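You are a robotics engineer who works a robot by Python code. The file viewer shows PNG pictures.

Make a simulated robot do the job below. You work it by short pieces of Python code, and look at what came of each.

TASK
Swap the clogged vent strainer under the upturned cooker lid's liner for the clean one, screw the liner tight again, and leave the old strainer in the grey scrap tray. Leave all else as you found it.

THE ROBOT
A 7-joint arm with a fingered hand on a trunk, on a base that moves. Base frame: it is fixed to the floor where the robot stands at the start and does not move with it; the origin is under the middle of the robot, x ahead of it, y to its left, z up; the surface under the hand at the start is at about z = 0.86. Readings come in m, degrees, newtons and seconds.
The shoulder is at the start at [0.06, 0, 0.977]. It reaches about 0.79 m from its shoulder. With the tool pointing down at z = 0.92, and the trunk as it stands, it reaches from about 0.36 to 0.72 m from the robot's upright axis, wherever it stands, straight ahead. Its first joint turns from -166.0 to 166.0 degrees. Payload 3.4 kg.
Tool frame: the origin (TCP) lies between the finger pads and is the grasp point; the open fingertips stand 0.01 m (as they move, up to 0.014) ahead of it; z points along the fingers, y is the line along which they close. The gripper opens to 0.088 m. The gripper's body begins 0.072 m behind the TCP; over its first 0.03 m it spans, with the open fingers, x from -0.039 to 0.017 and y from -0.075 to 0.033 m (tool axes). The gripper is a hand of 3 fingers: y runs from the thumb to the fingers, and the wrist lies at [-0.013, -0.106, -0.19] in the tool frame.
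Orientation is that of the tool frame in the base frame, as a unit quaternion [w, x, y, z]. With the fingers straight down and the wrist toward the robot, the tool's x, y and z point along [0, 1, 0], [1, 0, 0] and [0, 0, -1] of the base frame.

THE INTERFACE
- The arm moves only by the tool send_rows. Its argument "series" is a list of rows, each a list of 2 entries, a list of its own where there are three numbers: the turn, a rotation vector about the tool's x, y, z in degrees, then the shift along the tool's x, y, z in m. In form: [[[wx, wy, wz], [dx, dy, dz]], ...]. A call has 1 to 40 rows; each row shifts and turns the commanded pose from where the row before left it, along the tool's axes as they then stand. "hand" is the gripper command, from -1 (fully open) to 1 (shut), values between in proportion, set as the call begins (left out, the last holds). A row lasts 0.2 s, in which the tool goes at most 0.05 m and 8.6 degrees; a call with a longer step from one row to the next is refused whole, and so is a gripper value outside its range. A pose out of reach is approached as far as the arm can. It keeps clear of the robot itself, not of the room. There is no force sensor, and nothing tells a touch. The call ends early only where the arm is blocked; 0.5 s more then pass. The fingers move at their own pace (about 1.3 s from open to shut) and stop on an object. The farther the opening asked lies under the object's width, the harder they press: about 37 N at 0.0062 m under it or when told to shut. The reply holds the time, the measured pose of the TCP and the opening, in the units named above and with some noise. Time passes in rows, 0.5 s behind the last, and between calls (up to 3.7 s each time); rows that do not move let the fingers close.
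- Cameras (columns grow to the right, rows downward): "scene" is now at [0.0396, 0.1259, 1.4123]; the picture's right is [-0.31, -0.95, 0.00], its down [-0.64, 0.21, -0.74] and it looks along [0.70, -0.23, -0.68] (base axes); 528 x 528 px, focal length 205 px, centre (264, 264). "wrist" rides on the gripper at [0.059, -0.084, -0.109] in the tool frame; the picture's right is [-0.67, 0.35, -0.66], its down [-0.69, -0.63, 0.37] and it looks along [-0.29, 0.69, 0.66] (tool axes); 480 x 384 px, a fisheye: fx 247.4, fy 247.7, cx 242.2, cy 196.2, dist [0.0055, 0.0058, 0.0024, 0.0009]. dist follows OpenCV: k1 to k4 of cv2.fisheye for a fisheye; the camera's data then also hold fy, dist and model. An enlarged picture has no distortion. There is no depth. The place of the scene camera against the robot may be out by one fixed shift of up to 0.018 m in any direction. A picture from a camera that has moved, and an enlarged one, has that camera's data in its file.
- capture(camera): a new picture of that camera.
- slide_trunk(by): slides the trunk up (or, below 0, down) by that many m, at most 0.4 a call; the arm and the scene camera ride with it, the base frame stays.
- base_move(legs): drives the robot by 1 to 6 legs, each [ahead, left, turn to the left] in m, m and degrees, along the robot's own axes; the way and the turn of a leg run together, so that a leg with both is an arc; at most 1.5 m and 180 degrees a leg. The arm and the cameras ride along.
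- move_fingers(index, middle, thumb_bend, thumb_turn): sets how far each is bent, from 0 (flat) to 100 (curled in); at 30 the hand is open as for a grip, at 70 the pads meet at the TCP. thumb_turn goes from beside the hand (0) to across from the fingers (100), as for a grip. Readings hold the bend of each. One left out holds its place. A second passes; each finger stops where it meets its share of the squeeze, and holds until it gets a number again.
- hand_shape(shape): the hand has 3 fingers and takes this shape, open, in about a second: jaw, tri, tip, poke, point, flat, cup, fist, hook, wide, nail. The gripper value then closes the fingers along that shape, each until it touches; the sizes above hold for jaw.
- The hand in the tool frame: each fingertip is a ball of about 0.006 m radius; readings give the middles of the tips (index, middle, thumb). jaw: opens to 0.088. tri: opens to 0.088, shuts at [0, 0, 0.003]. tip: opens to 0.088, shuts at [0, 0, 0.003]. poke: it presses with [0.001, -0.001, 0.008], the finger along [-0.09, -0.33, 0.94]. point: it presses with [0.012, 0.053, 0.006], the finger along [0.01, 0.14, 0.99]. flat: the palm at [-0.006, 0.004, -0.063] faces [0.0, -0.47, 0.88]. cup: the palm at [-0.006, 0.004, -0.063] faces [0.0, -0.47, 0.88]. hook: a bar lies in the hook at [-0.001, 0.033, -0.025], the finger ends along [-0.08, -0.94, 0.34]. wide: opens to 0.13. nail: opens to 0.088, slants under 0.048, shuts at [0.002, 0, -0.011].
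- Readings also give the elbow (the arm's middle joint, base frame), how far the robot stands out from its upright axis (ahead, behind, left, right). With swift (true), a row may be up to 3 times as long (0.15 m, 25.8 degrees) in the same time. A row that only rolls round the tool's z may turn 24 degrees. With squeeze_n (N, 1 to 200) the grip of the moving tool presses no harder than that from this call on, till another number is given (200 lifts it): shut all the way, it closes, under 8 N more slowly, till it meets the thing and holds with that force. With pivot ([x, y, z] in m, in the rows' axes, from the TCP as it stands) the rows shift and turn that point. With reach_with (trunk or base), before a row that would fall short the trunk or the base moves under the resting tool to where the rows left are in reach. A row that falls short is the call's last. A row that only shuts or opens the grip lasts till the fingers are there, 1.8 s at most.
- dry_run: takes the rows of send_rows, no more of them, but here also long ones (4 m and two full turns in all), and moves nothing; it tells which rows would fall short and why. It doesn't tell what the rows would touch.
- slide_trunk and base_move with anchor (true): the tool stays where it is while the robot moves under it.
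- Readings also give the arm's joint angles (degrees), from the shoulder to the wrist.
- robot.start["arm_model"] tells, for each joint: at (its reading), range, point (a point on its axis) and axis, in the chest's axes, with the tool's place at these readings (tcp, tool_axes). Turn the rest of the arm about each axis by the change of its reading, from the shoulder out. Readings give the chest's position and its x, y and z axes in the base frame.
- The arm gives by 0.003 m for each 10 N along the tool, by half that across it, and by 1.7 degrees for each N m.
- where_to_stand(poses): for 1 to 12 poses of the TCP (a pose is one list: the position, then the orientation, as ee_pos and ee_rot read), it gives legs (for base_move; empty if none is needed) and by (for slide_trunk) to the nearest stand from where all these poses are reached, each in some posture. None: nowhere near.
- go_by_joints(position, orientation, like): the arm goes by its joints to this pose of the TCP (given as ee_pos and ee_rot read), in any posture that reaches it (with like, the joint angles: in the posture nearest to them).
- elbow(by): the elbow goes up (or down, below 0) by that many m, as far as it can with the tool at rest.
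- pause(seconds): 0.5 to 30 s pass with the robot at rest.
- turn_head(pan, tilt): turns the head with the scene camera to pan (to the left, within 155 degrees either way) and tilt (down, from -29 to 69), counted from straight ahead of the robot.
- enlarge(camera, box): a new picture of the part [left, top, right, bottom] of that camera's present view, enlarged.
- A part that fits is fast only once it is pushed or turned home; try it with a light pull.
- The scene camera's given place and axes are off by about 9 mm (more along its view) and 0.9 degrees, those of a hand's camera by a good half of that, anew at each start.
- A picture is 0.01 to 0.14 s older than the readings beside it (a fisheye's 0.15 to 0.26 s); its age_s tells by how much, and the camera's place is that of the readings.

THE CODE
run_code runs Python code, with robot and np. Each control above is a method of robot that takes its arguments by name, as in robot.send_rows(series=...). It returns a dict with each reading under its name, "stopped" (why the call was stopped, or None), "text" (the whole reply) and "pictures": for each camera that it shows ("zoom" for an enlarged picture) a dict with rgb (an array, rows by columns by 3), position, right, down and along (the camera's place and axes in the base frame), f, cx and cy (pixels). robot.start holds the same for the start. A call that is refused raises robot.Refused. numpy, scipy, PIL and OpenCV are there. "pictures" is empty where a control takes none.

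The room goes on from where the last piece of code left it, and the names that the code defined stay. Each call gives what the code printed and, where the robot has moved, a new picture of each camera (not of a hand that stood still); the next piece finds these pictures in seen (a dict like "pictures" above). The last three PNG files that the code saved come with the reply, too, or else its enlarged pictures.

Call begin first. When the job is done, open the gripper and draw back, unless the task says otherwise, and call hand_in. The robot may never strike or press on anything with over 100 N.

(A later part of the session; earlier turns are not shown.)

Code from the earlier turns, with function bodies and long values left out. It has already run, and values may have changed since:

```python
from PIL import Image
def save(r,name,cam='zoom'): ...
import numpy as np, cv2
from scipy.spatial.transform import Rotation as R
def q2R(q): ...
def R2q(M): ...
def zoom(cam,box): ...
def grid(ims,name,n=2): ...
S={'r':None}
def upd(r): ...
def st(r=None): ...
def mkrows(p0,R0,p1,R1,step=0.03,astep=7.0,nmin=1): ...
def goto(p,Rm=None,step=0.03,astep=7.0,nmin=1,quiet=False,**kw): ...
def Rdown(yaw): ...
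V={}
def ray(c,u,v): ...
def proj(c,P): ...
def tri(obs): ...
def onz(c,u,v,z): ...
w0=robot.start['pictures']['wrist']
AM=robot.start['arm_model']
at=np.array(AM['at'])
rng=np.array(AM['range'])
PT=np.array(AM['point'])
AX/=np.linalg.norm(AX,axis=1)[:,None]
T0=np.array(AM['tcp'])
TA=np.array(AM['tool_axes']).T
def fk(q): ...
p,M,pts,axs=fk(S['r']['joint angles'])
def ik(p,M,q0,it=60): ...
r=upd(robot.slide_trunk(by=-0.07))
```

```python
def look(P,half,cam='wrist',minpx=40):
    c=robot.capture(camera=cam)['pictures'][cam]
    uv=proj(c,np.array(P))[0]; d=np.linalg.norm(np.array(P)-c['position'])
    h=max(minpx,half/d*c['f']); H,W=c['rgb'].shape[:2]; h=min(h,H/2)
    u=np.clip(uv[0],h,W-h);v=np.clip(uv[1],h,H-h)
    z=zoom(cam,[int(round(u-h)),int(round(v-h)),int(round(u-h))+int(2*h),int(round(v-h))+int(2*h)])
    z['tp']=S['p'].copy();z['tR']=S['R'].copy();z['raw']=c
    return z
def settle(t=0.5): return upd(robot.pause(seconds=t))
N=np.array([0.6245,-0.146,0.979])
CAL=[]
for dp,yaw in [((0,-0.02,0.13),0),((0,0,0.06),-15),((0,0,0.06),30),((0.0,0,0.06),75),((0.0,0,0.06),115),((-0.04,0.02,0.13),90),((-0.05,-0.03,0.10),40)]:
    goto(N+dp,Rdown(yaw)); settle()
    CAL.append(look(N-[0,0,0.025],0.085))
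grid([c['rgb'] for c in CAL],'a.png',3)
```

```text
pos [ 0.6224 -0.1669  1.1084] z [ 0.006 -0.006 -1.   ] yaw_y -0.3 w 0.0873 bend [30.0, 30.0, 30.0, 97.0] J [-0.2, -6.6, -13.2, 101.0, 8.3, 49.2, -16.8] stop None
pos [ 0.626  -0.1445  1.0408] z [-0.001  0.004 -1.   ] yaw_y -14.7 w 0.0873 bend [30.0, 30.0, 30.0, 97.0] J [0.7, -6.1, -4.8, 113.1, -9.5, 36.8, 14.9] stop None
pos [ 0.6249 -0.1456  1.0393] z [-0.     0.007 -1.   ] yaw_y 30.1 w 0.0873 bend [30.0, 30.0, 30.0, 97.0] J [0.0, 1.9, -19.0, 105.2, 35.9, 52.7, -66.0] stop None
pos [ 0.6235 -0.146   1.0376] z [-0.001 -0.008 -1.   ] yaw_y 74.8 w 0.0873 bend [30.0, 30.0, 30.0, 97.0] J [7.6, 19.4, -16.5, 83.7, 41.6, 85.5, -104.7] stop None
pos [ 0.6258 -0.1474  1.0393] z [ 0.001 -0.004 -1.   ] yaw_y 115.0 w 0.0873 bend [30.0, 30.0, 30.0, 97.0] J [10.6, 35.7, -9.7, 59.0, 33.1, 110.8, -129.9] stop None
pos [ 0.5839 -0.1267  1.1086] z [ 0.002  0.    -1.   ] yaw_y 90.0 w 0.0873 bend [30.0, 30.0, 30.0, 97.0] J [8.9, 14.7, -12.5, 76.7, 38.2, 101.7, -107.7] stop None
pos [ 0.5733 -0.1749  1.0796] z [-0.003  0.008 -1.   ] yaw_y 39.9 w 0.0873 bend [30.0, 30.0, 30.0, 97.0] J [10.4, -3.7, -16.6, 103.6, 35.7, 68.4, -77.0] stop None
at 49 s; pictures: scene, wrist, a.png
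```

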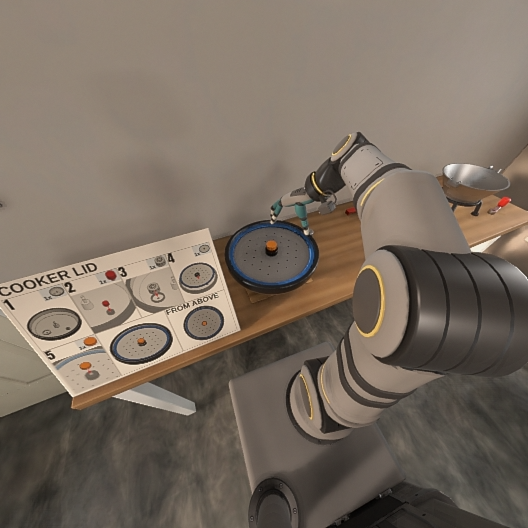

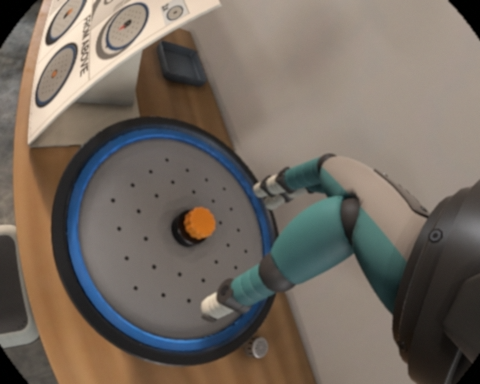

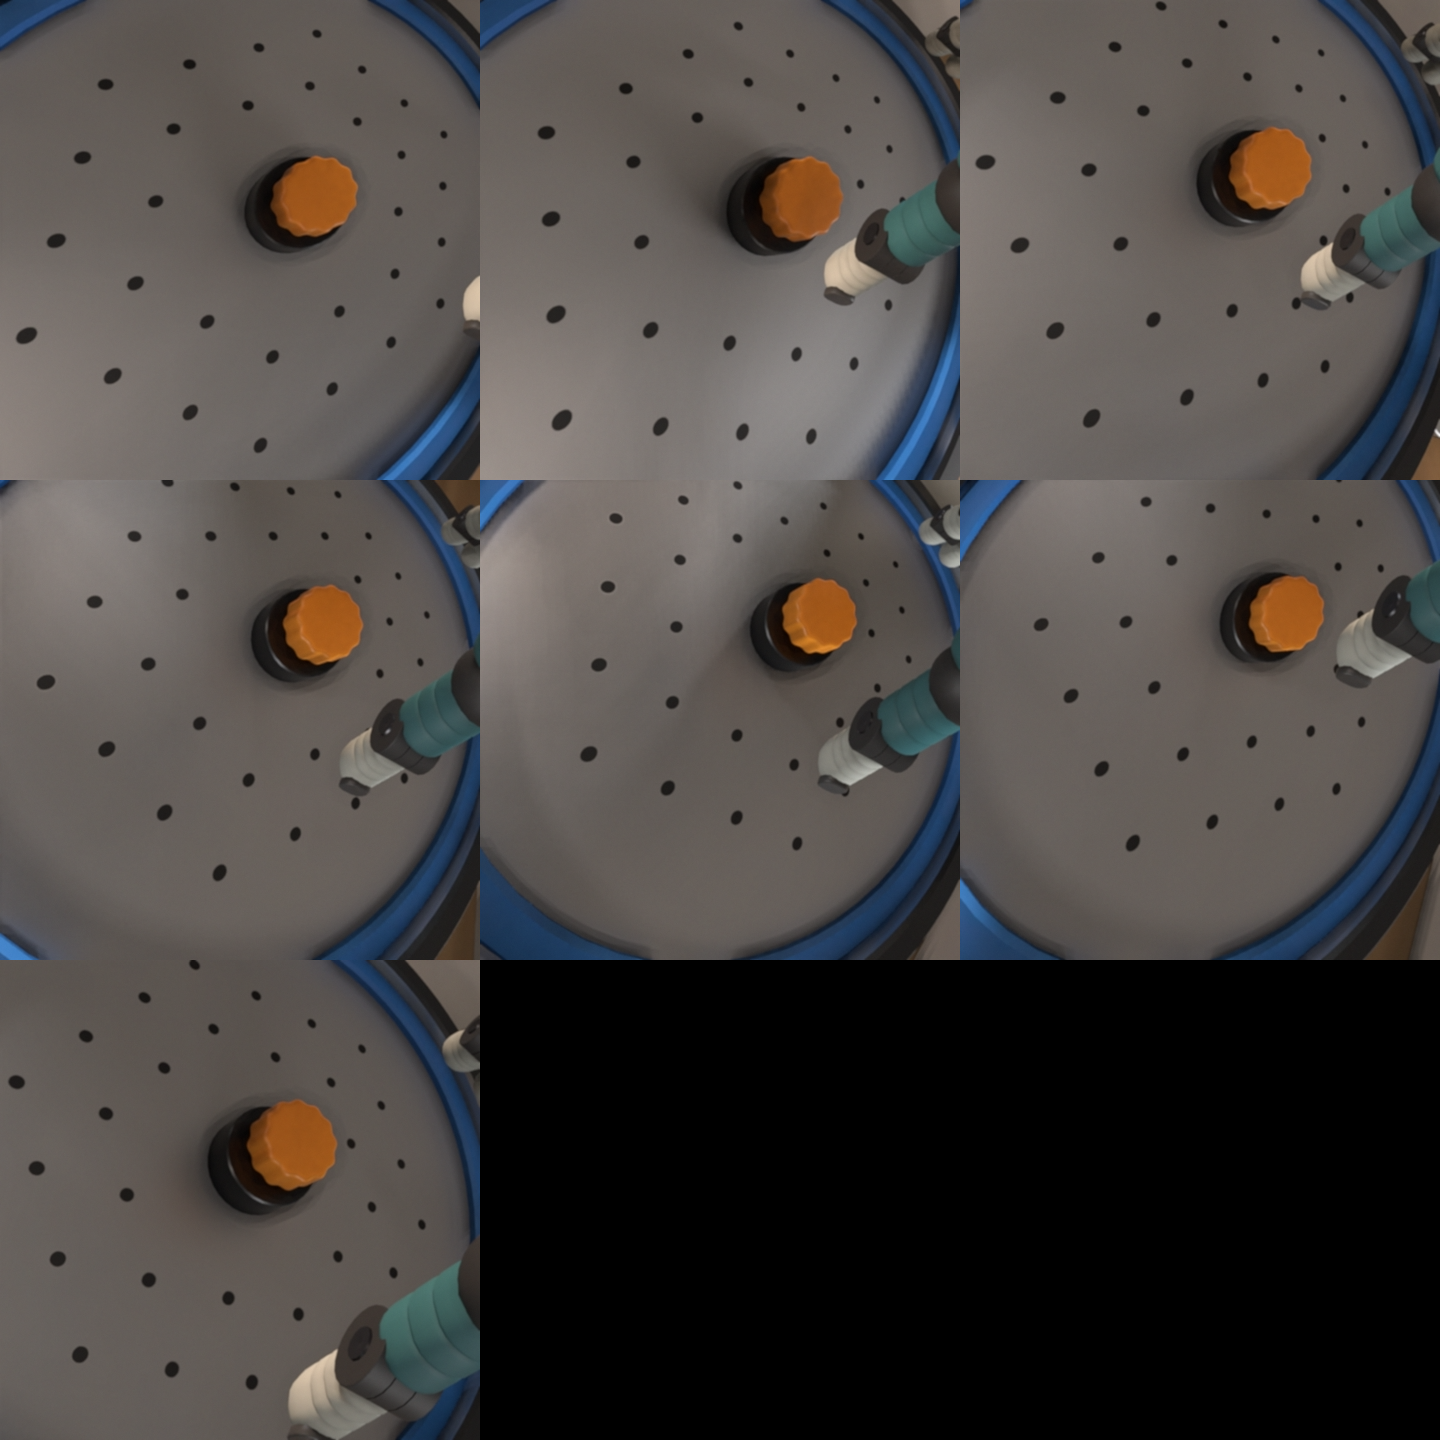

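```python
from scipy import ndimage as ndi
from scipy.optimize import least_squares
def holes(c):
    im=c['rgb'].astype(np.float32);g=im.mean(2)
    bg=cv2.medianBlur(g.astype(np.uint8),41).astype(np.float32)
    m=g<0.62*bg
    L,n=ndi.label(m);out=[]
    for i,sl in enumerate(ndi.find_objects(L)):
        mm=L==i+1;a=mm.sum()
        if a<15 or a>600: continue
        if sl[0].start<2 or sl[1].start<2 or sl[0].stop>478 or sl[1].stop>478: continue
        ring=ndi.binary_dilation(mm,iterations=6)&~ndi.binary_dilation(mm,iterations=3)
        col=im[ring]
        if col.mean(1).std()>7 or abs(col[:,0].mean()-col[:,2].mean())>22 or col.mean()<55: continue
        w=np.clip(1-g/bg,0,1)*ndi.binary_dilation(mm,iterations=2)
        cy,cx=ndi.center_of_mass(w);out.append((cx+0.5,cy+0.5))
    return np.array(out)
def fitcirc(P):
    A=np.c_[2*P[:,0],2*P[:,1],np.ones(len(P))];s=np.linalg.lstsq(A,(P[:,:2]**2).sum(1),rcond=None)[0]
    return s[:2],np.sqrt(s[2]+s[0]**2+s[1]**2)
for c in CAL:
    c['h']=holes(c);P=np.array([onz(c,u,v,0.952) for u,v in c['h']]);c['P']=P
    rr=np.linalg.norm(P[:,:2]-N[:2],axis=1)
    cen=N[:2]
    for it in range(3):
        rr=np.linalg.norm(P[:,:2]-cen,axis=1);th=(rr.min()+rr.max())/2
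        ci,ri=fitcirc(P[rr<th]);co,ro=fitcirc(P[rr>th]);cen=(ci+co)/2
    c['inner']=rr<th;c['cen']=cen
    an=np.degrees(np.arctan2(*(P[:,:2]-cen).T[::-1]));c['an']=an
    print(len(P),ci.round(4),round(ri,4),co.round(4),round(ro,4));print('  ',np.sort(an[rr<th]).round(),np.sort(an[rr>th]).round())
```

```text
30 [ 0.6199 -0.1473] 0.0561 [ 0.6199 -0.1473] 0.083
   [-177. -147. -117.  -87.  -57.  -27.    3.   33.   63.   93.  123.  153.] [-166. -147. -128. -106.  -87.  -68.  -46.  -27.   -8.   14.   33.   52.
   74.   93.  112.  134.  153.  172.]
26 [ 0.6169 -0.1492] 0.0557 [ 0.6174 -0.1487] 0.0821
   [-177. -147.  -57.  -28.    2.   32.   63.   93.  123.  153.] [-166. -147. -128. -106.  -46.  -27.   -8.   13.   33.   52.   74.   93.
  112.  134.  153.  172.]
26 [ 0.6226 -0.1403] 0.0558 [ 0.623  -0.1413] 0.0831
   [-177. -148. -118.  -27.    3.   33.   63.   93.  123.  153.] [-167. -148. -129. -107.  -88.  -27.   -8.   14.   33.   52.   74.   93.
  112.  134.  153.  172.]
25 [ 0.6201 -0.1311] 0.0555 [ 0.622 -0.132] 0.0825
   [-177. -147. -117.  -87.  -57.    3.   33.   63.   93.  123.  153.] [-166. -147. -128. -106.  -87.  -68.   14.   33.   52.   74.   93.  112.
  134.  172.]
26 [ 0.6131 -0.1275] 0.0555 [ 0.6142 -0.1284] 0.0818
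   [-178. -148. -118.  -88.  -57.  -27.    3.   33.   64.   93.  123.  153.] [-167. -148. -129. -107.  -88.  -68.  -46.  -27.   52.   74.   93.  112.
  134.  172.]
22 [ 0.6181 -0.1314] 0.054 [ 0.6196 -0.1354] 0.0775
   [-152. -121.  -88.  -55.  -23.   66.  122.  178.] [-170. -150. -131. -108.  -88.  -68.  -45.  -25.   -5.   55.   76.   94.
  150.  169.]
27 [ 0.621  -0.1396] 0.0557 [ 0.6212 -0.14  ] 0.0817
   [-177. -147. -117.  -87.  -57.  -27.    3.   33.   63.   93.  123.  153.] [-166. -147. -128. -106.  -46.  -27.   -8.   14.   33.   52.   74.  112.
  134.  153.  172.]
at 49 s; pictures: none, as the robot has not moved
```

```python
ai=np.array([3+30*k for k in range(-6,6)],float); ao=np.array([-166,-147,-128,-106,-87,-68,-46,-27,-8,14,33,52,74,93,112,134,153,172],float)
def assign(c):
    ids=[]
    for a,inn in zip(c['an'],c['inner']):
        A=ai if inn else ao; d=np.abs((A-a+180)%360-180); ids.append(d.argmin()+(0 if inn else 12))
    return np.array(ids)
for c in CAL: c['id']=assign(c)
def corr(c,x):
    # x[:3]: rotation in camera axes (rad), x[3:6]: shift in camera axes
    C=np.c_[c['right'],c['down'],c['along']]; C2=C@R.from_rotvec(x[:3]).as_matrix()
    d=dict(c); d['position']=np.array(c['position'])+C@x[3:6]; d['right'],d['down'],d['along']=C2.T
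    return d
def model(y):
    cen=y[:3];an=np.radians(y[7:37]);rr=np.r_[[y[3]]*12,[y[4]]*18]
    L=np.c_[rr*np.cos(an),rr*np.sin(an)]
    return np.c_[L,L@y[5:7]]+cen
def res(x,views):
    H=model(x[6:]);o=[]
    for c in views: o.append((proj(corr(c,x[:6]),H[c['id']])-c['h']).ravel())
    return np.concatenate(o)
x0=np.r_[np.zeros(6),0.62,-0.14,0.952,0.056,0.083,0,0,ai,ao]
use=[c for i,c in enumerate(CAL) if i!=5]
s=least_squares(res,x0,args=(use,),loss='soft_l1',x_scale='jac');X=s.x
print(np.degrees(X[:3]).round(2),X[3:6].round(4),X[6:13].round(4))
for c in CAL: e=res(X,[c]).reshape(-1,2);print(np.median(e,0).round(2),np.sqrt((e**2).sum(1)).mean().round(2),c['f'])
```

```text
[0.38 0.43 0.03] [ 0.0006 -0.0046 -0.0242] [ 0.61   -0.1388  0.9669  0.0561  0.081   0.0071  0.0076]
[0.33 0.34] 9.4 526.1
[-0.63 -0.39] 9.85 449.2
[0.55 0.6 ] 9.87 446.3
[-1.94 -0.04] 8.68 452.0
[ 0.3  -0.28] 8.26 448.7
[-0.25 -0.86] 11.6 522.8
[ 0.57 -0.47] 8.65 687.7
at 49 s; pictures: none, as the robot has not moved
```

```python
G=np.array([[i+j*0.5,j*np.sqrt(3)/2] for i in range(-4,5) for j in range(-4,5)]);gr=np.linalg.norm(G,axis=1);G=G[(gr>1.5)&(gr<3.05)]
def hexm(y):
    a=np.radians(y[4]);L=y[3]*G@np.array([[np.cos(a),np.sin(a)],[-np.sin(a),np.cos(a)]])
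    return np.c_[L,L@y[5:7]]+y[:3]
for c in CAL:
    H=hexm([*c['cen'],0.952,0.03,33,0,0]);D=np.linalg.norm(c['P'][:,None,:2]-H[None,:,:2],axis=2);c['id']=D.argmin(1);print(D.min(1).max().round(4),end=' ')
def res(x,views):
    H=hexm(x[6:13]);o=[]
    for c in views: o.append((proj(corr(c,x[:6]),H[c['id']])-c['h']).ravel())
    return np.concatenate(o)
x0=np.r_[np.zeros(6),0.62,-0.14,0.952,0.03,33,0,0]
s=least_squares(res,x0,args=(CAL,),loss='soft_l1',x_scale='jac');X=s.x
print();print(np.degrees(X[:3]).round(2),X[3:6].round(4),X[6:13].round(4))
for c in CAL: e=res(X,[c]).reshape(-1,2);print(np.median(e,0).round(2),np.sqrt((e**2).sum(1)).mean().round(2),c['f'])
```

```text
0.0005 0.0012 0.0014 0.0006 0.0018 0.0059 0.0011 
[-0.12  0.38  0.02] [-0.0157  0.0023 -0.008 ] [ 6.09700e-01 -1.38700e-01  9.41000e-01  3.06000e-02  3.26537e+01
  4.20000e-03  2.30000e-03]
[0.16 0.2 ] 0.44 526.1
[-0.56 -0.61] 0.96 449.2
[0.58 1.31] 1.51 446.3
[-1.51  0.02] 1.56 452.0
[0.91 0.02] 1.01 448.7
[-0.22 -0.3 ] 1.12 522.8
[ 0.32 -0.46] 0.62 687.7
at 49 s; pictures: none, as the robot has not moved
```

```python
from PIL import ImageDraw
def tips(r=None):
    r=r or S['r']; return np.array(r['fingertips'])@q2R(r['ee_rot']).T+r['ee_pos']
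def draw(c,sets,scale=1):
    im=Image.fromarray(c['rgb']).resize((c['rgb'].shape[1]*scale,c['rgb'].shape[0]*scale),Image.BICUBIC);d=ImageDraw.Draw(im)
    for uv,col in sets:
        for u,v in np.atleast_2d(uv)*scale: d.ellipse([u-1.5,v-1.5,u+1.5,v+1.5],fill=col)
    return np.array(im)
def ball(c,P,r,n=24):
    d=P-c['position'];d/=np.linalg.norm(d);a=np.cross(d,[0,0,1.]);a/=np.linalg.norm(a);b=np.cross(d,a)
    t=np.linspace(0,2*np.pi,n,endpoint=False);return proj(c,P+r*(np.outer(np.cos(t),a)+np.outer(np.sin(t),b)))
settle()
T=tips();ims=[]
for P in [T[0],T[2]]:
    c=look(P,0.015);cc=corr(c,X[:6])
    ims.append(draw(c,[(np.vstack([ball(c,t,0.006) for t in T]),'red'),(np.vstack([ball(cc,t,0.006) for t in T]),'lime')]))
grid(ims,'a.png')
for c in CAL: print((c['tR'].T@(c['position']-c['tp'])).round(4),(c['tR'].T@c['along']).round(4))
```

```text
[ 0.0586 -0.0838 -0.1111] [-0.2837  0.6961  0.6596]
[ 0.0573 -0.0831 -0.1093] [-0.2855  0.6951  0.6598]
[ 0.0582 -0.0837 -0.1084] [-0.286   0.693   0.6618]
[ 0.0576 -0.084  -0.1106] [-0.2849  0.6933  0.6618]
[ 0.059  -0.0825 -0.108 ] [-0.2846  0.6946  0.6607]
[ 0.0591 -0.0827 -0.1085] [-0.284   0.6948  0.6607]
[ 0.0581 -0.0847 -0.1084] [-0.2848  0.6938  0.6615]
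at 49 s; pictures: scene, wrist, a.png
```

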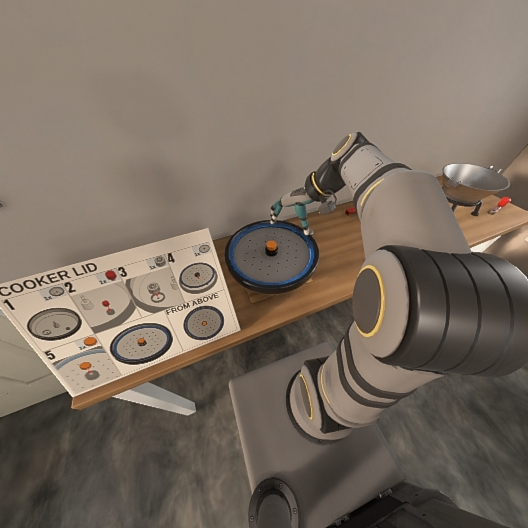

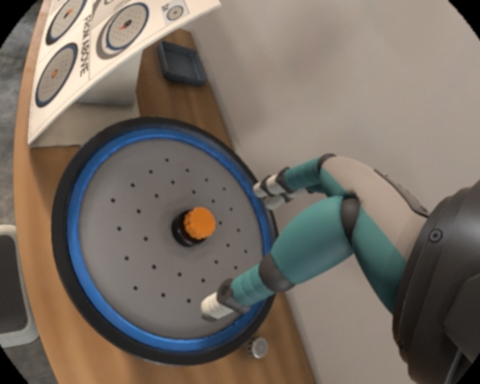

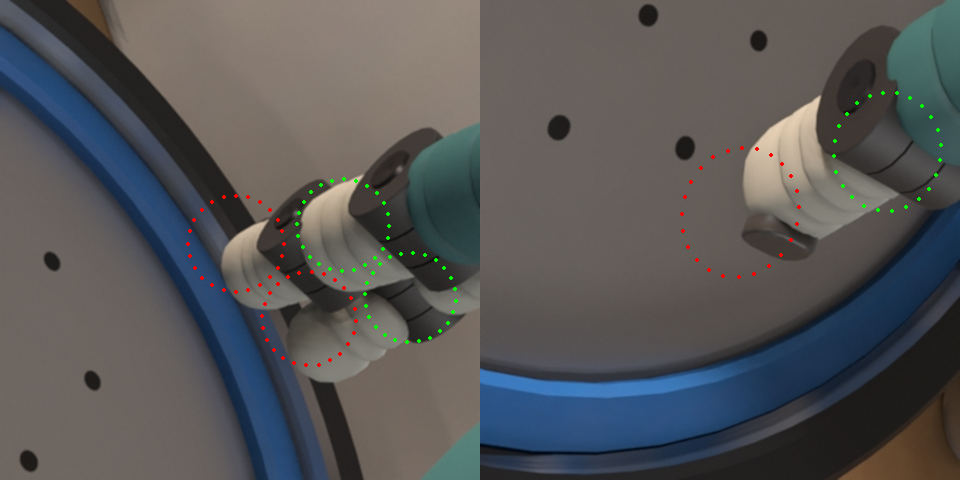

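```python
TIPV=[]
for P in [T[0],T[2]]:
    TIPV.append(look(P,0.015))
print([ (c['cx'],c['cy'],c['f']) for c in TIPV])
def Rt(yaw,ax,deg): return Rdown(yaw)@R.from_rotvec(np.radians(deg)*np.array(ax,float)).as_matrix()
N=np.array([0.615,-0.14,0.975])
new=[]
for dp,M in [((0,0,0.08),Rt(20,(1,0,0),25)),((0,0,0.08),Rt(20,(1,0,0),-15)),((0,0,0.09),Rt(30,(0,1,0),20)),((0,0,0.09),Rt(30,(0,1,0),-20)),((0,0,0.04),Rdown(20)),((0,0,0.04),Rdown(95))]:
    goto(N+dp,M); settle()
    new.append(look(N-[0,0,0.025],0.085))
grid([c['rgb'] for c in new],'a.png',3)
```

```text
[(155.8, 301.9, 1447.7), (457.2, -347.5, 1084.9)]
pos [ 0.6146 -0.1403  1.0537] z [-0.399 -0.146 -0.905] yaw_y 19.6 w 0.0873 bend [30.0, 30.0, 30.0, 97.0] J [0.7, 12.2, -8.7, 84.7, 7.7, 73.0, -30.5] stop None
pos [ 0.6144 -0.1399  1.0563] z [ 0.241  0.093 -0.966] yaw_y 20.1 w 0.0877 bend [30.0, 30.0, 30.0, 97.0] J [3.0, -11.2, -16.5, 121.2, 50.3, 37.4, -72.9] stop None
pos [ 0.616  -0.1384  1.0646] z [-0.17   0.298 -0.939] yaw_y 30.1 w 0.0877 bend [30.0, 30.0, 30.0, 97.0] J [6.7, 10.3, -19.8, 93.7, 46.4, 74.5, -61.6] stop None
pos [ 0.615  -0.1421  1.0649] z [ 0.171 -0.302 -0.938] yaw_y 29.9 w 0.0877 bend [30.0, 30.0, 30.0, 97.0] J [-0.5, -11.6, -8.9, 115.3, 12.6, 36.4, -53.1] stop None
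pos [ 0.6151 -0.1392  1.0155] z [-0.001  0.006 -1.   ] yaw_y 20.0 w 0.0877 bend [30.0, 30.0, 30.0, 97.0] J [0.3, -2.7, -15.3, 114.4, 31.3, 41.4, -54.6] stop None
pos [ 0.6161 -0.1402  1.0148] z [ 0.006  0.002 -1.   ] yaw_y 95.0 w 0.0877 bend [30.0, 30.0, 30.0, 97.0] J [6.4, 26.0, -16.9, 78.9, 39.7, 94.9, -121.1] stop None
at 63 s; pictures: scene, wrist, a.png
```

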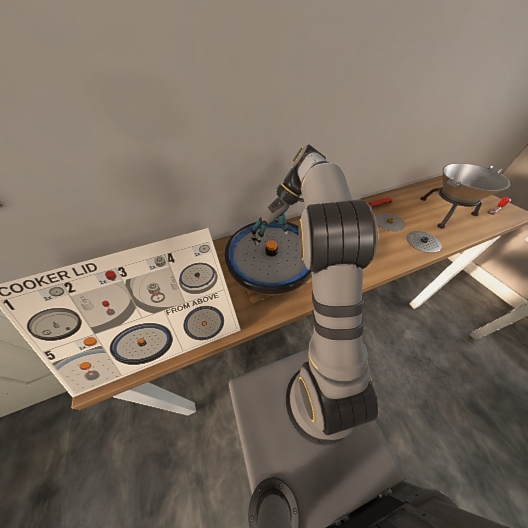

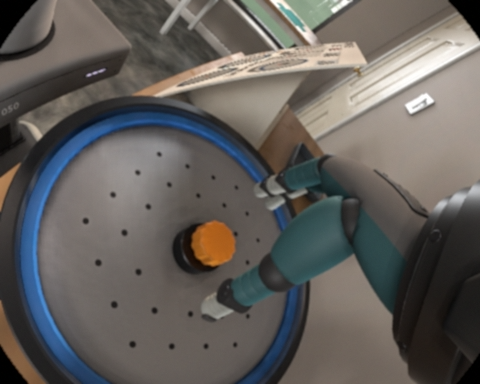

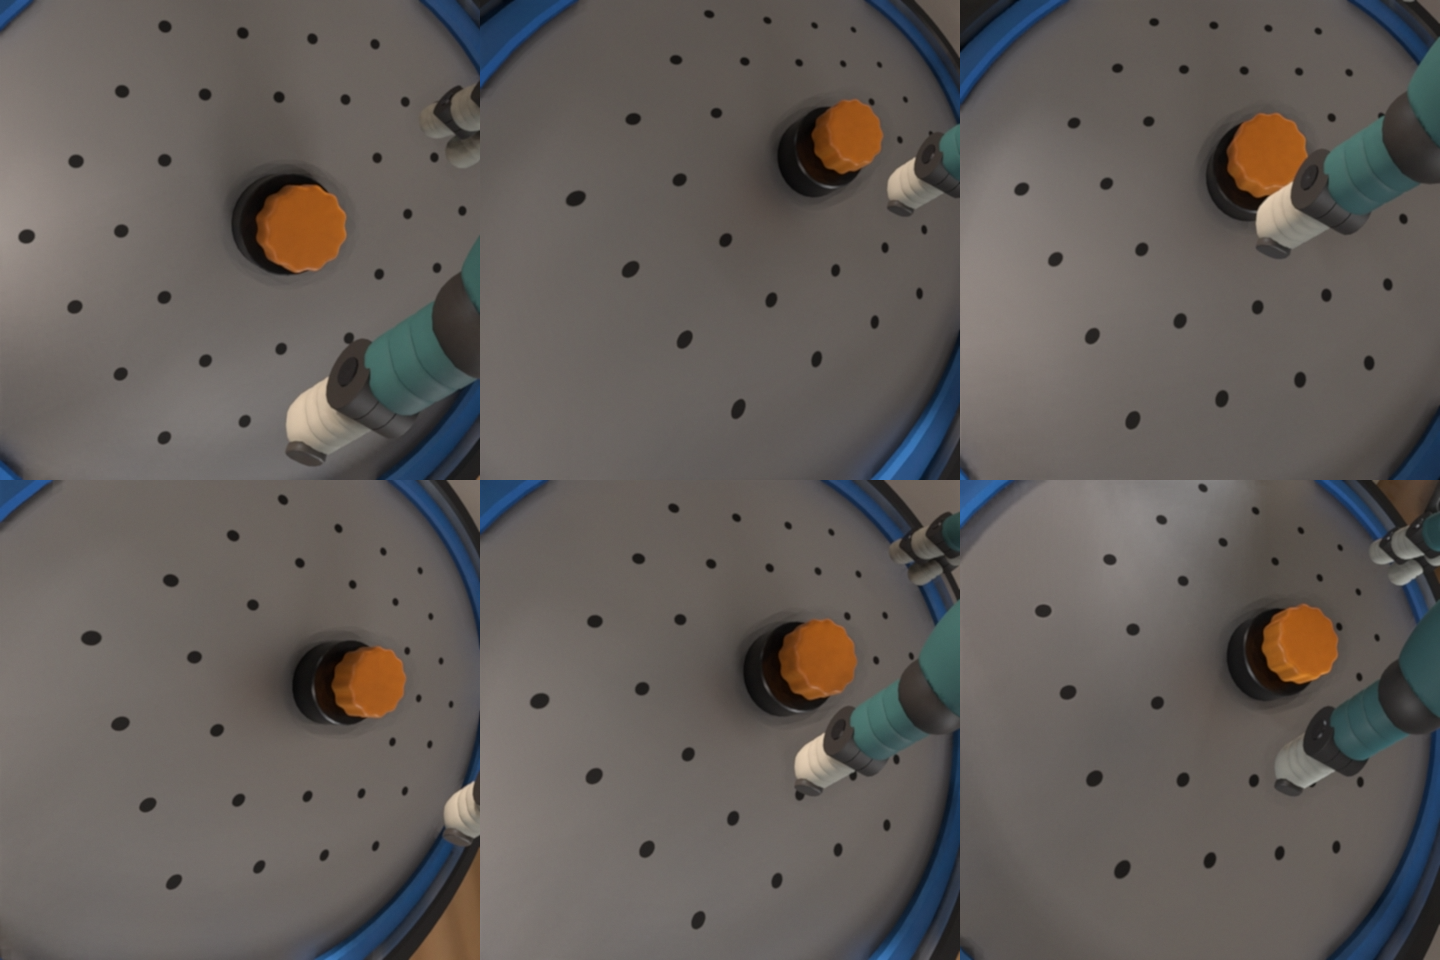

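```python
def match(c,X):
    c['h']=holes(c);uv=proj(corr(c,X[:6]),hexm(X[6:13]));D=np.linalg.norm(c['h'][:,None]-uv[None],axis=2);c['id']=D.argmin(1);return D.min(1)
for c in new: print(match(c,X).max().round(1),end=' ')
CAL+=new
s=least_squares(res,X,args=(CAL,),loss='soft_l1',x_scale='jac');X=s.x
np.set_printoptions(suppress=True,precision=4,linewidth=160)
print();print(np.degrees(X[:3]).round(2),X[3:6].round(4),X[6:13].round(4))
for c in CAL: e=res(X,[c]).reshape(-1,2);print(np.median(e,0).round(2),np.sqrt((e**2).sum(1)).mean().round(2),c['f'])
ims=[]
for c in TIPV:
    cc=corr(c,X[:6])
    ims.append(draw(c,[(np.vstack([ball(c,t,0.006) for t in T]),'red'),(np.vstack([ball(cc,t,0.006) for t in T]),'lime')]))
grid(ims,'a.png')
```

```text
17.7 15.5 11.1 17.9 4.2 4.5 
[-0.29  0.41 -0.04] [-0.0078 -0.003  -0.0158] [ 0.6098 -0.1387  0.9537  0.0306 32.5791  0.0036  0.0005]
[ 0.61 -0.18] 0.63 526.1
[-0.37 -0.51] 0.77 449.2
[0.86 1.34] 1.7 446.3
[-1.37  0.5 ] 1.5 452.0
[0.89 0.32] 1.06 448.7
[-0.07 -0.24] 1.1 522.8
[ 0.61 -0.94] 1.16 687.7
[ 0.69 -0.06] 0.78 590.7
[ 0.77 -0.32] 1.04 391.9
[-1.8   1.07] 2.12 509.8
[-1.5   1.37] 2.33 428.5
[-1.28 -1.46] 2.29 418.2
[ 0.49 -0.94] 1.55 418.2
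at 63 s; pictures: a.png
```

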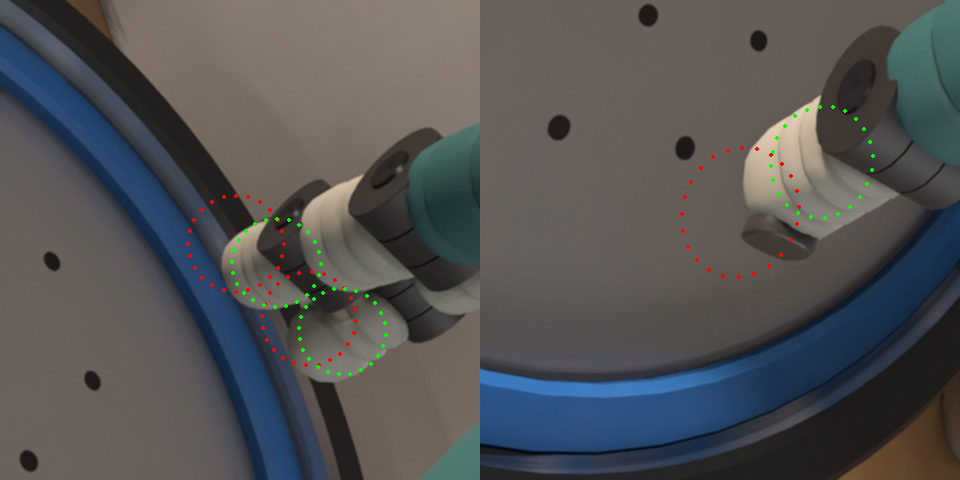

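```python
ct=np.mean([c['tR'].T@(c['position']-c['tp']) for c in CAL],0)
CR=R.from_matrix([c['tR'].T@np.c_[c['right'],c['down'],c['along']] for c in CAL]).mean().as_matrix()
print(ct,CR)
def viatool(c):
    d=dict(c);d['position']=c['tp']+c['tR']@ct;d['right'],d['down'],d['along']=(c['tR']@CR).T;return d
CAL2=[viatool(c) for c in CAL]
s2=least_squares(res,X,args=(CAL2,),loss='soft_l1',x_scale='jac');print(s.cost,s2.cost,s2.x)
def toolfromcam(c):
    M=np.c_[c['right'],c['down'],c['along']]@CR.T; return np.array(c['position'])-M@ct,M
# per-view PnP camera for exact relative geometry
def pnp(c,Y=None):
    Y=X[6:13] if Y is None else Y
    H=hexm(Y)
    f=lambda x:(proj(corr(c,x),H[c['id']])-c['h']).ravel()
    s=least_squares(f,X[:6],loss='soft_l1',x_scale='jac');return corr(c,s.x),np.abs(s.fun).mean()
def circ(C,r,n=48):
    t=np.linspace(0,2*np.pi,n,endpoint=False);return np.c_[C[0]+r*np.cos(t),C[1]+r*np.sin(t),np.full(n,C[2])]
L0=X[6:9].copy()
ims=[]
for i in [7,8,10,11]:
    cc,e=pnp(CAL[i]);print(e)
    ims.append(draw(cc,[(proj(cc,circ(L0+[0,0,0.0],0.021)),'lime'),(proj(cc,circ(L0+[0,0,0.015],0.021)),'cyan'),(proj(cc,circ(L0+[0,0,0.03],0.016)),'red')],2))
grid([im[100:700,350:950] for im in ims],'a.png')
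```

```text
[ 0.0581 -0.0837 -0.1095] [[-0.6697 -0.6857 -0.2851]
 [ 0.3485 -0.6292  0.6947]
 [-0.6558  0.3659  0.6604]]
293.6576845067643 339.00386980723613 [ 0.0017 -0.0051  0.0085 -0.0034 -0.0013 -0.0123  0.6106 -0.1381  0.9571  0.0299 32.626  -0.0005  0.0083]
0.06646284334576927
0.05812543051978288
0.054500233901592726
0.06123630294635255
at 63 s; pictures: a.png
```

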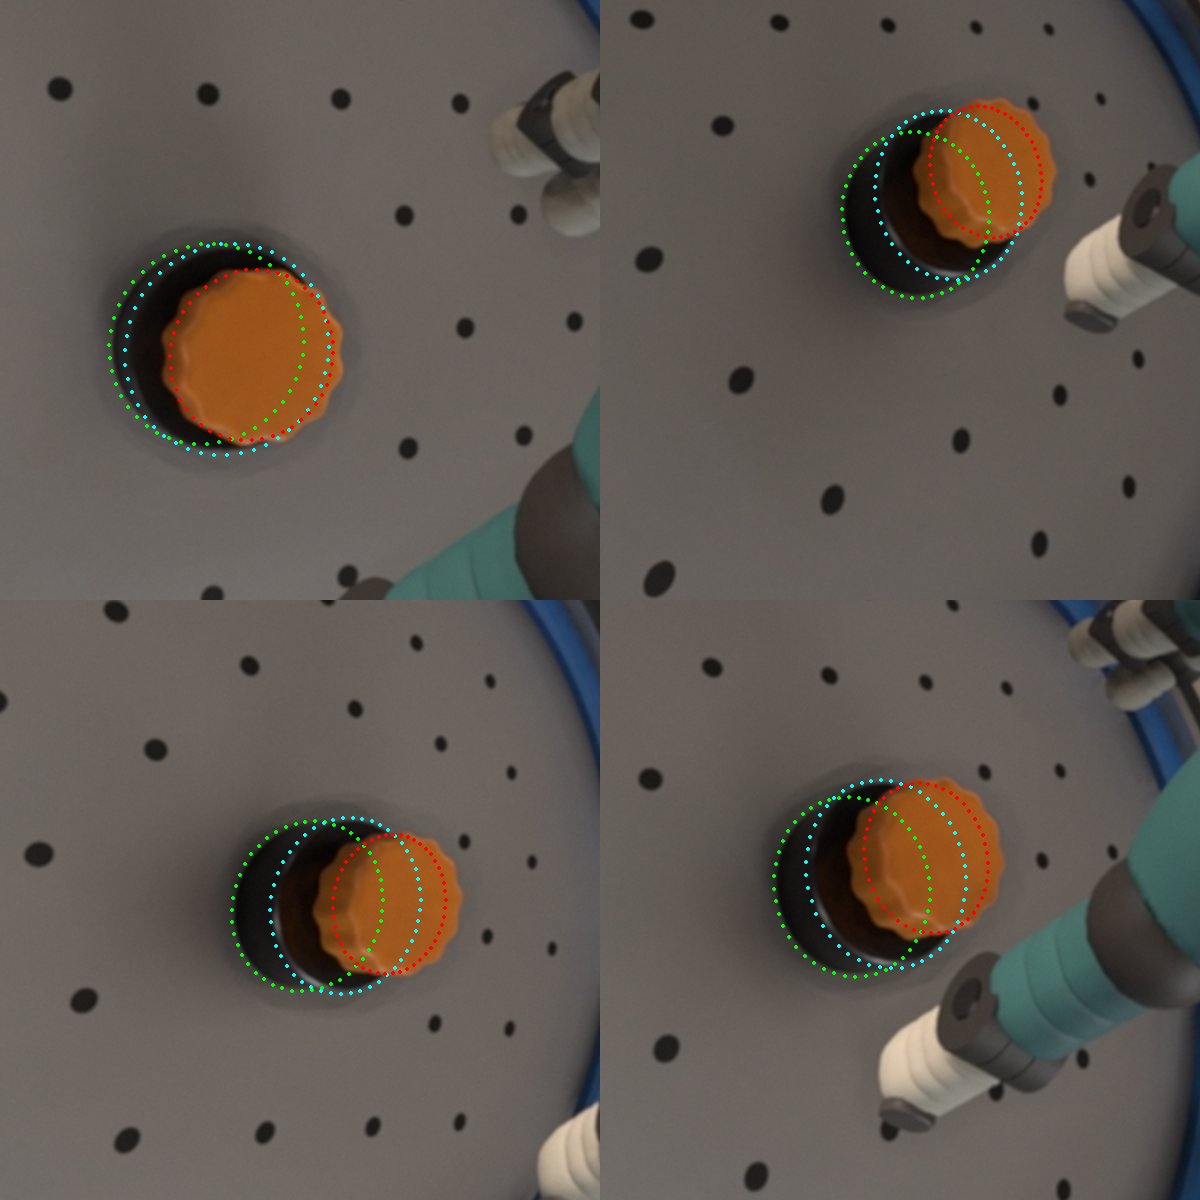

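```python
Y1=np.array([0,0,0,0.03,0,0,0.])
def pnpL(c):
    # camera pose in the liner frame (a=0.03)
    H=hexm(Y1)[c['id']];K=np.array([[c['f'],0,c['cx']],[0,c['f'],c['cy']],[0,0,1.]])
    ok,rv,tv=cv2.solvePnP(H,c['h'].astype(np.float64),K,None,flags=cv2.SOLVEPNP_IPPE)
    rv,tv=cv2.solvePnPRefineLM(H,c['h'].astype(np.float64),K,None,rv,tv)
    M=cv2.Rodrigues(rv)[0].T;return (-M@tv).ravel(),M
PN=[pnpL(c) for c in CAL]
tipobs=[(TIPV[0],0,(264,266)),(TIPV[0],1,(330,340)),(TIPV[1],2,(314,183))]
FT=np.array([[0.0048,0.0492,0.0022],[-0.0095,0.0499,0.0025],[-0.0002,-0.05,0.0011]])
def he(x,wt=1):
    t=x[:3];Cm=CR@R.from_rotvec(x[3:6]).as_matrix();Lp=x[6:9];LR=R.from_rotvec(x[9:12]).as_matrix();sc=x[12];o=[]
    for c,(p,M) in zip(CAL,PN):
        Mt=LR@M@Cm.T;pt=Lp+LR@p*sc-Mt@t
        p2,M2=toolfromcam(c)
        o+=[(pt-c['tp'])/0.001,(pt-p2)/0.001,R.from_matrix(Mt@M2.T).as_rotvec()/np.radians(0.15)]
    for c,i,(u,v) in tipobs:
        d=Cm.T@(FT[i]-t);o.append(wt*np.array([d[0]-d[2]*(u-c['cx'])/c['f'],d[1]-d[2]*(v-c['cy'])/c['f']])/0.0007)
    return np.concatenate(o)
for wt in (0,1):
    sh=least_squares(he,np.r_[ct,0,0,0,L0,0,0,np.radians(32.6),1],args=(wt,));print(sh.x,np.degrees(sh.x[3:6]),np.degrees(sh.x[9:12]));
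    print(he(sh.x)[-6:]*0.7)
print(he(sh.x)[:-6].reshape(-1,9).round(1))
```

```text
[ 0.0672 -0.0922 -0.1154 -0.0064 -0.0012  0.0008  0.6102 -0.1386  0.9562 -0.0013  0.      0.5689  0.9992] [-0.3654 -0.067   0.0486] [-0.0743  0.0017 32.5957]
[-0.3134  0.428  -0.0804 -0.158   0.2389 -0.003 ]
[ 0.0671 -0.0921 -0.1152 -0.0062 -0.0013  0.0006  0.6102 -0.1386  0.9562 -0.0013  0.0001  0.5692  0.9984] [-0.3541 -0.0757  0.034 ] [-0.0754  0.0033 32.6155]
[-0.2265  0.3441  0.0148 -0.2276  0.254   0.0044]
[[ 0.7  0.8  0.6  0.6  0.1 -1.1  0.2  0.5  0. ]
 [ 0.1 -0.5  0.1 -0.2  0.6  0.2  0.5 -0.1 -0.1]
 [-0.3 -0.7 -1.2 -0.1 -0.5  0.  -0.1 -0.3  0.2]
 [ 0.  -0.9  0.2 -0.3 -0.2 -0.7  0.2  0.   0. ]
 [-0.8  0.7 -0.7  0.6  0.   0.8  0.1  0.2  0.1]
 [-0.5  0.6  0.1  0.7 -0.4  1.1 -0.1  0.5 -0.7]
 [-0.4  0.2 -0.6  0.5  0.9  0.8 -0.3 -1.  -0.4]
 [ 0.4  0.5  0.9  0.2 -0.2  0.  -0.  -0.1  0.2]
 [ 0.8  0.1 -0.2 -0.2  0.   0.8  0.4 -0.7 -0.2]
 [-0.4 -1.2  0.2 -0.3  0.4 -1.4 -0.2  0.6  0. ]
 [ 0.1  0.  -0.  -0.6 -0.6 -0.2 -0.   0.5  0.3]
 [-0.2 -1.  -0.   0.1  1.1 -0.3 -0.1 -0.1  0.3]
 [-0.4 -0.3  0.5  0.   0.5  0.1 -0.3 -0.4  0.4]]
at 63 s; pictures: none, as the robot has not moved
```

```python
CT=sh.x[:3].copy();CM=CR@R.from_rotvec(sh.x[3:6]).as_matrix();L0=sh.x[6:9].copy();LYAW=32.6
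def fix(c):
    p2,M2=toolfromcam(c);p=(p2+c['tp'])/2 if 'tp' in c else p2
    d=dict(c);d['position']=p+M2@CT;d['right'],d['down'],d['along']=(M2@CM).T;d['toolp']=p;d['toolR']=M2;return d
def Rz(a): return R.from_euler('z',a,degrees=True).as_matrix()
def linercam(c,yaw=None,Lc=None):
    yaw=LYAW if yaw is None else yaw;Lc=L0 if Lc is None else Lc
    p,M=pnpL(c);d=dict(c);d['position']=Lc+Rz(yaw)@p;d['right'],d['down'],d['along']=(Rz(yaw)@M).T
    d['toolR']=Rz(yaw)@M@CM.T;d['toolp']=d['position']-d['toolR']@CT
    return d
ims=[]
for i in [7,8,10,11]:
    cc=linercam(CAL[i])
    ims.append(draw(cc,[(proj(cc,circ(L0+[0,0,0.0],0.020)),'lime'),(proj(cc,circ(L0+[0,0,0.015],0.020)),'cyan'),(proj(cc,circ(L0+[0,0,0.032],0.0165)),'red'),(proj(cc,circ(L0+[0,0,0.020],0.0165)),'yellow')],3)[150:1000,600:1350])
grid([cv2.resize(i,None,fx=0.8,fy=0.8) for i in ims],'a.png')
```

```text
at 63 s; pictures: a.png
```

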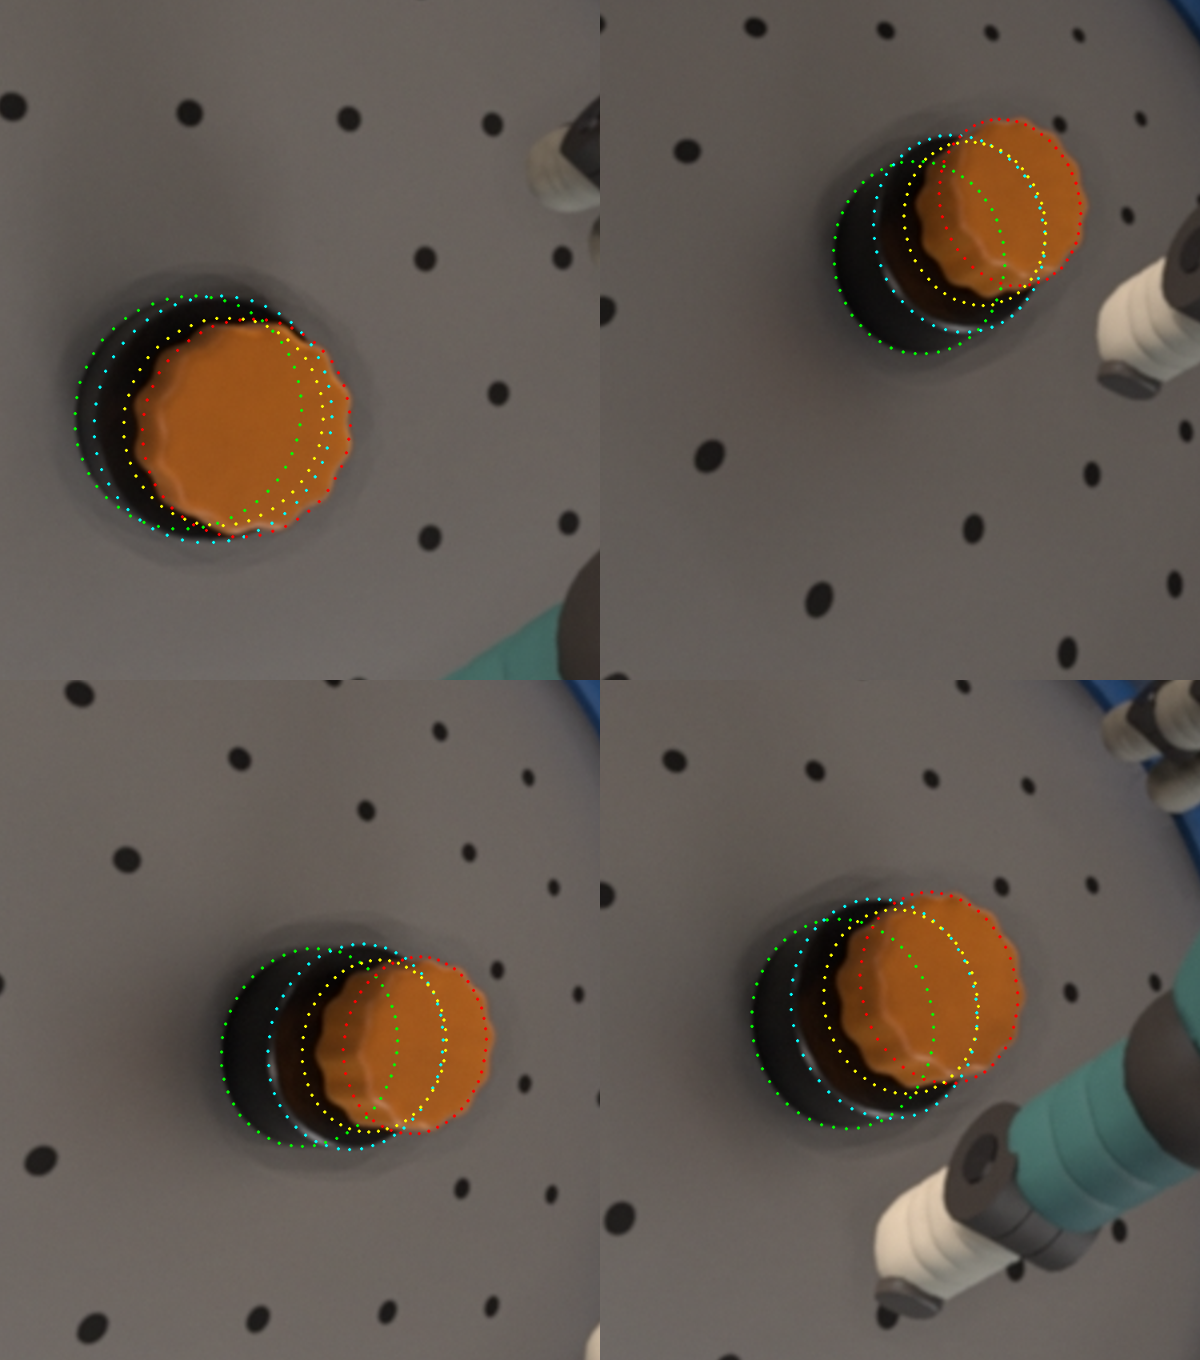

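```python
goto([0.6102,-0.1386,1.04],Rdown(0))
Z=[[0,0,0],[0,0,0]]
def grip(h,n=1,**kw):
    r=upd(robot.send_rows(series=[Z]*n,hand=h,**kw));print('w',r['gripper_width'],r['bend'],r['fingertips']);return r
for h in [-0.3,0.0,0.1,0.3,0.4]:
    grip(h)
c=look(S['p'],0.035);c2=look(S['p'],0.06,'scene',minpx=30)
grid([c['rgb'],c2['rgb']],'a.png')
print(S['r']['text'])
```

```text
pos [ 0.6089 -0.139   1.04  ] z [ 0.  0. -1.] yaw_y 0.1 w 0.0877 bend [30.0, 30.0, 30.0, 97.0] J [0.8, -9.4, -8.4, 116.4, 7.4, 36.6, -14.1] stop None
w 0.0581 [44.0, 44.0, 44.0, 100.0] [[0.0056, 0.0343, 0.0041], [-0.0093, 0.0346, 0.0027], [-0.0001, -0.0337, 0.003]]
w 0.0437 [50.0, 50.0, 51.0, 100.0] [[0.0048, 0.0275, 0.0042], [-0.0089, 0.0284, 0.0037], [0.0, -0.0282, 0.0024]]
w 0.0389 [52.0, 52.0, 52.0, 100.0] [[0.0044, 0.0252, 0.003], [-0.0094, 0.0251, 0.0027], [0.0, -0.0252, 0.0018]]
w 0.0261 [60.0, 58.0, 60.0, 100.0] [[0.0053, 0.0168, 0.0028], [-0.0082, 0.0201, 0.0029], [0.0011, -0.0147, 0.0005]]
w 0.0274 [58.0, 58.0, 57.0, 100.0] [[0.0048, 0.0188, 0.0029], [-0.0082, 0.0201, 0.0029], [0.0002, -0.0204, 0.0025]]
time_s: 71.5
ee_pos: [0.609, -0.139, 1.0399]
ee_rot: [0.001, 0.707, 0.708, -0.001]
gripper_width: 0.0274
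shape: jaw
bend: [58.0, 58.0, 57.0, 100.0]
fingertips: [[0.0048, 0.0188, 0.0029], [-0.0082, 0.0201, 0.0029], [0.0002, -0.0204, 0.0025]]
joint angles: [0.8, -9.3, -8.4, 116.4, 7.4, 36.6, -14.2]
elbow: [0.1999, -0.105, 1.2904]
joints allow a turn about the tool's z of: [140.0, -130.0]
trunk travel left (down, up): [-0.5, 0.09]
robot x, y, heading: [0.1476, -0.0986, 0.1]
stands out: [0.51, 0.263, 0.262, 0.263]
chest position: [0.1489, -0.101, 1.026]
chest axes: [[1.0, 0.0, 0.0005], [0.0, 1.0, -0.0005], [-0.0005, 0.0005, 1.0]]
head pan, tilt: [-20.1, 50.1]
at 71 s; pictures: scene, wrist, a.png
```

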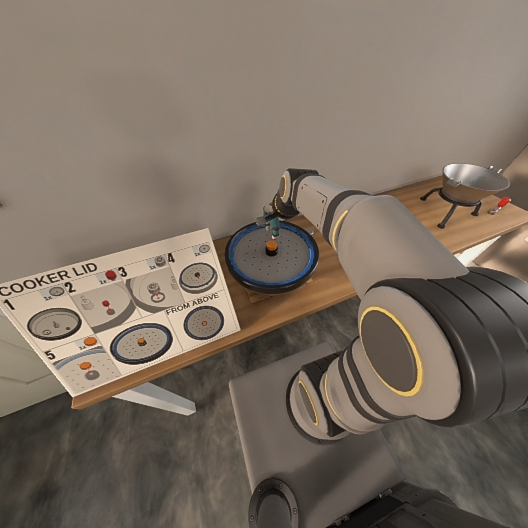

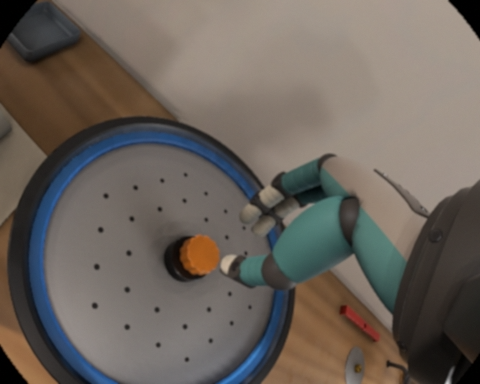

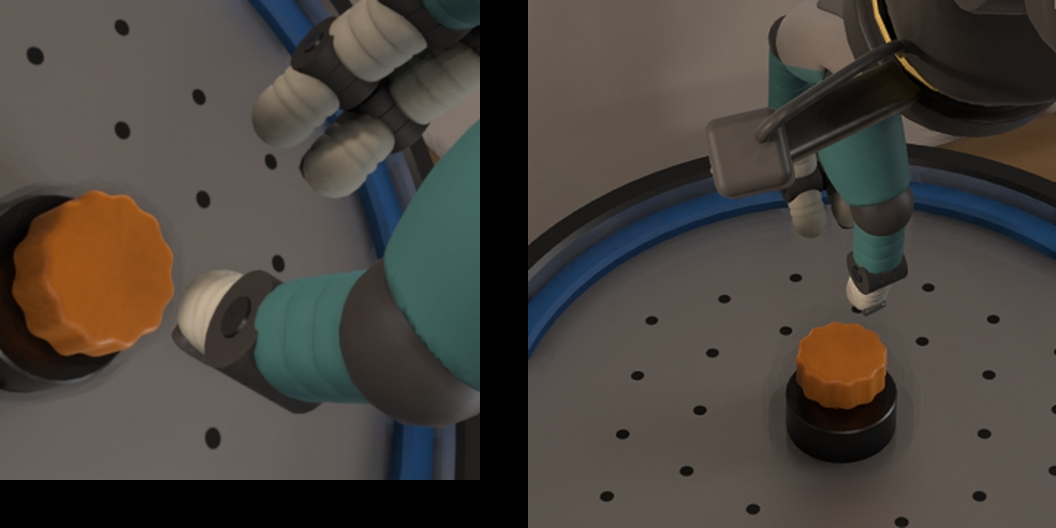

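```python
C={}
def yawof(M): return np.degrees(np.arctan2(M[1,1],M[0,1]))
def mv(p,Rm=None,step=0.03,astep=7.0,nmin=1,quiet=False,**kw):
    p=np.array(p,float); Rm=C['R'] if Rm is None else Rm
    rows=mkrows(C['p'],C['R'],p,Rm,step,astep,nmin)
    for i in range(0,len(rows),40):
        r=upd(robot.send_rows(series=rows[i:i+40],**kw))
        if r['stopped']: break
    if r['stopped']: C['p']=S['p'].copy();C['R']=S['R'].copy();print('STOPPED',r['text'])
    else: C['p']=p;C['R']=Rm
    if not quiet: st()
    return r
def linerview(yaw=None,Lc=None,half=0.085):
    yaw=LYAW if yaw is None else yaw;Lc=L0 if Lc is None else Lc
    c=look(Lc,half);f=fix(c);c['h']=holes(c)
    best=None
    for dy in np.arange(-30,30,2.):
        uv=proj(f,hexm([*Lc,0.03,yaw+dy,0,0]));D=np.linalg.norm(c['h'][:,None]-uv[None],axis=2);e=np.minimum(D.min(1),15).mean()
        if best is None or e<best[0]: best=(e,D.argmin(1),D.min(1))
    ok=best[2]<18;c['h']=c['h'][ok];c['id']=best[1][ok]
    p,M=pnpL(c);LR=np.c_[f['right'],f['down'],f['along']]@M.T;Lp=f['position']-LR@p
    c['LR']=LR;c['Lp']=Lp;c['Lyaw']=np.degrees(np.arctan2(LR[1,0],LR[0,0]))
    print('liner: n',ok.sum(),'centre',Lp,'yaw %.1f'%c['Lyaw'],'normal',LR[:,2])
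    return c
def sync():
    c=linerview();d=linercam(c);print('tool by liner',d['toolp'],d['toolR'][:,2],'%.1f'%yawof(d['toolR']))
    if 'p' in C: print('  vs cmd',d['toolp']-C['p'])
    C['p']=d['toolp'];C['R']=d['toolR'];return c
def overnut(yaw,z,off=(-0.0015,0)): 
    M=Rdown(yaw);return np.r_[L0[:2],z]-M@np.array([off[0],off[1],0]),M
sync()
mv(*overnut(-20,1.015),hand=-0.35);settle()
c=sync()
mv(*overnut(-20,0.9875),step=0.01);settle()
c=linerview();d=linercam(c);print(d['toolp']-C['p'],d['toolR'][:,2])
grid([look(S['p'],0.04)['rgb'],look(S['p'],0.06,'scene',minpx=30)['rgb']],'a.png')
```

```text
liner: n 27 centre [ 0.6102 -0.1376  0.9561] yaw 32.6 normal [ 0.0011 -0.0012  1.    ]
tool by liner [ 0.6089 -0.1386  1.0408] [ 0.0003 -0.0002 -1.    ] 0.1
pos [ 0.6106 -0.1374  1.0159] z [ 0.  0. -1.] yaw_y -20.0 w 0.0595 bend [43.0, 43.0, 43.0, 99.0] J [7.2, -8.1, 4.3, 119.9, -17.4, 33.8, 28.7] stop None
liner: n 25 centre [ 0.6108 -0.1386  0.9562] yaw 32.6 normal [-0.001  -0.0007  1.    ]
tool by liner [ 0.6106 -0.1368  1.0162] [-0.001   0.0007 -1.    ] -19.9
  vs cmd [-0.0002  0.0004  0.0012]
pos [ 0.6104 -0.1374  0.986 ] z [ 0.  0. -1.] yaw_y -20.0 w 0.0596 bend [43.0, 43.0, 43.0, 99.0] J [7.9, -5.9, 4.9, 123.4, -20.5, 28.5, 32.2] stop None
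liner: n 21 centre [ 0.6104 -0.1391  0.9555] yaw 32.6 normal [-0.0007  0.0017  1.0001]
[ 0.0003 -0.0001 -0.0009] [-0.0015  0.0009 -1.    ]
at 75 s; pictures: scene, wrist, a.png
```

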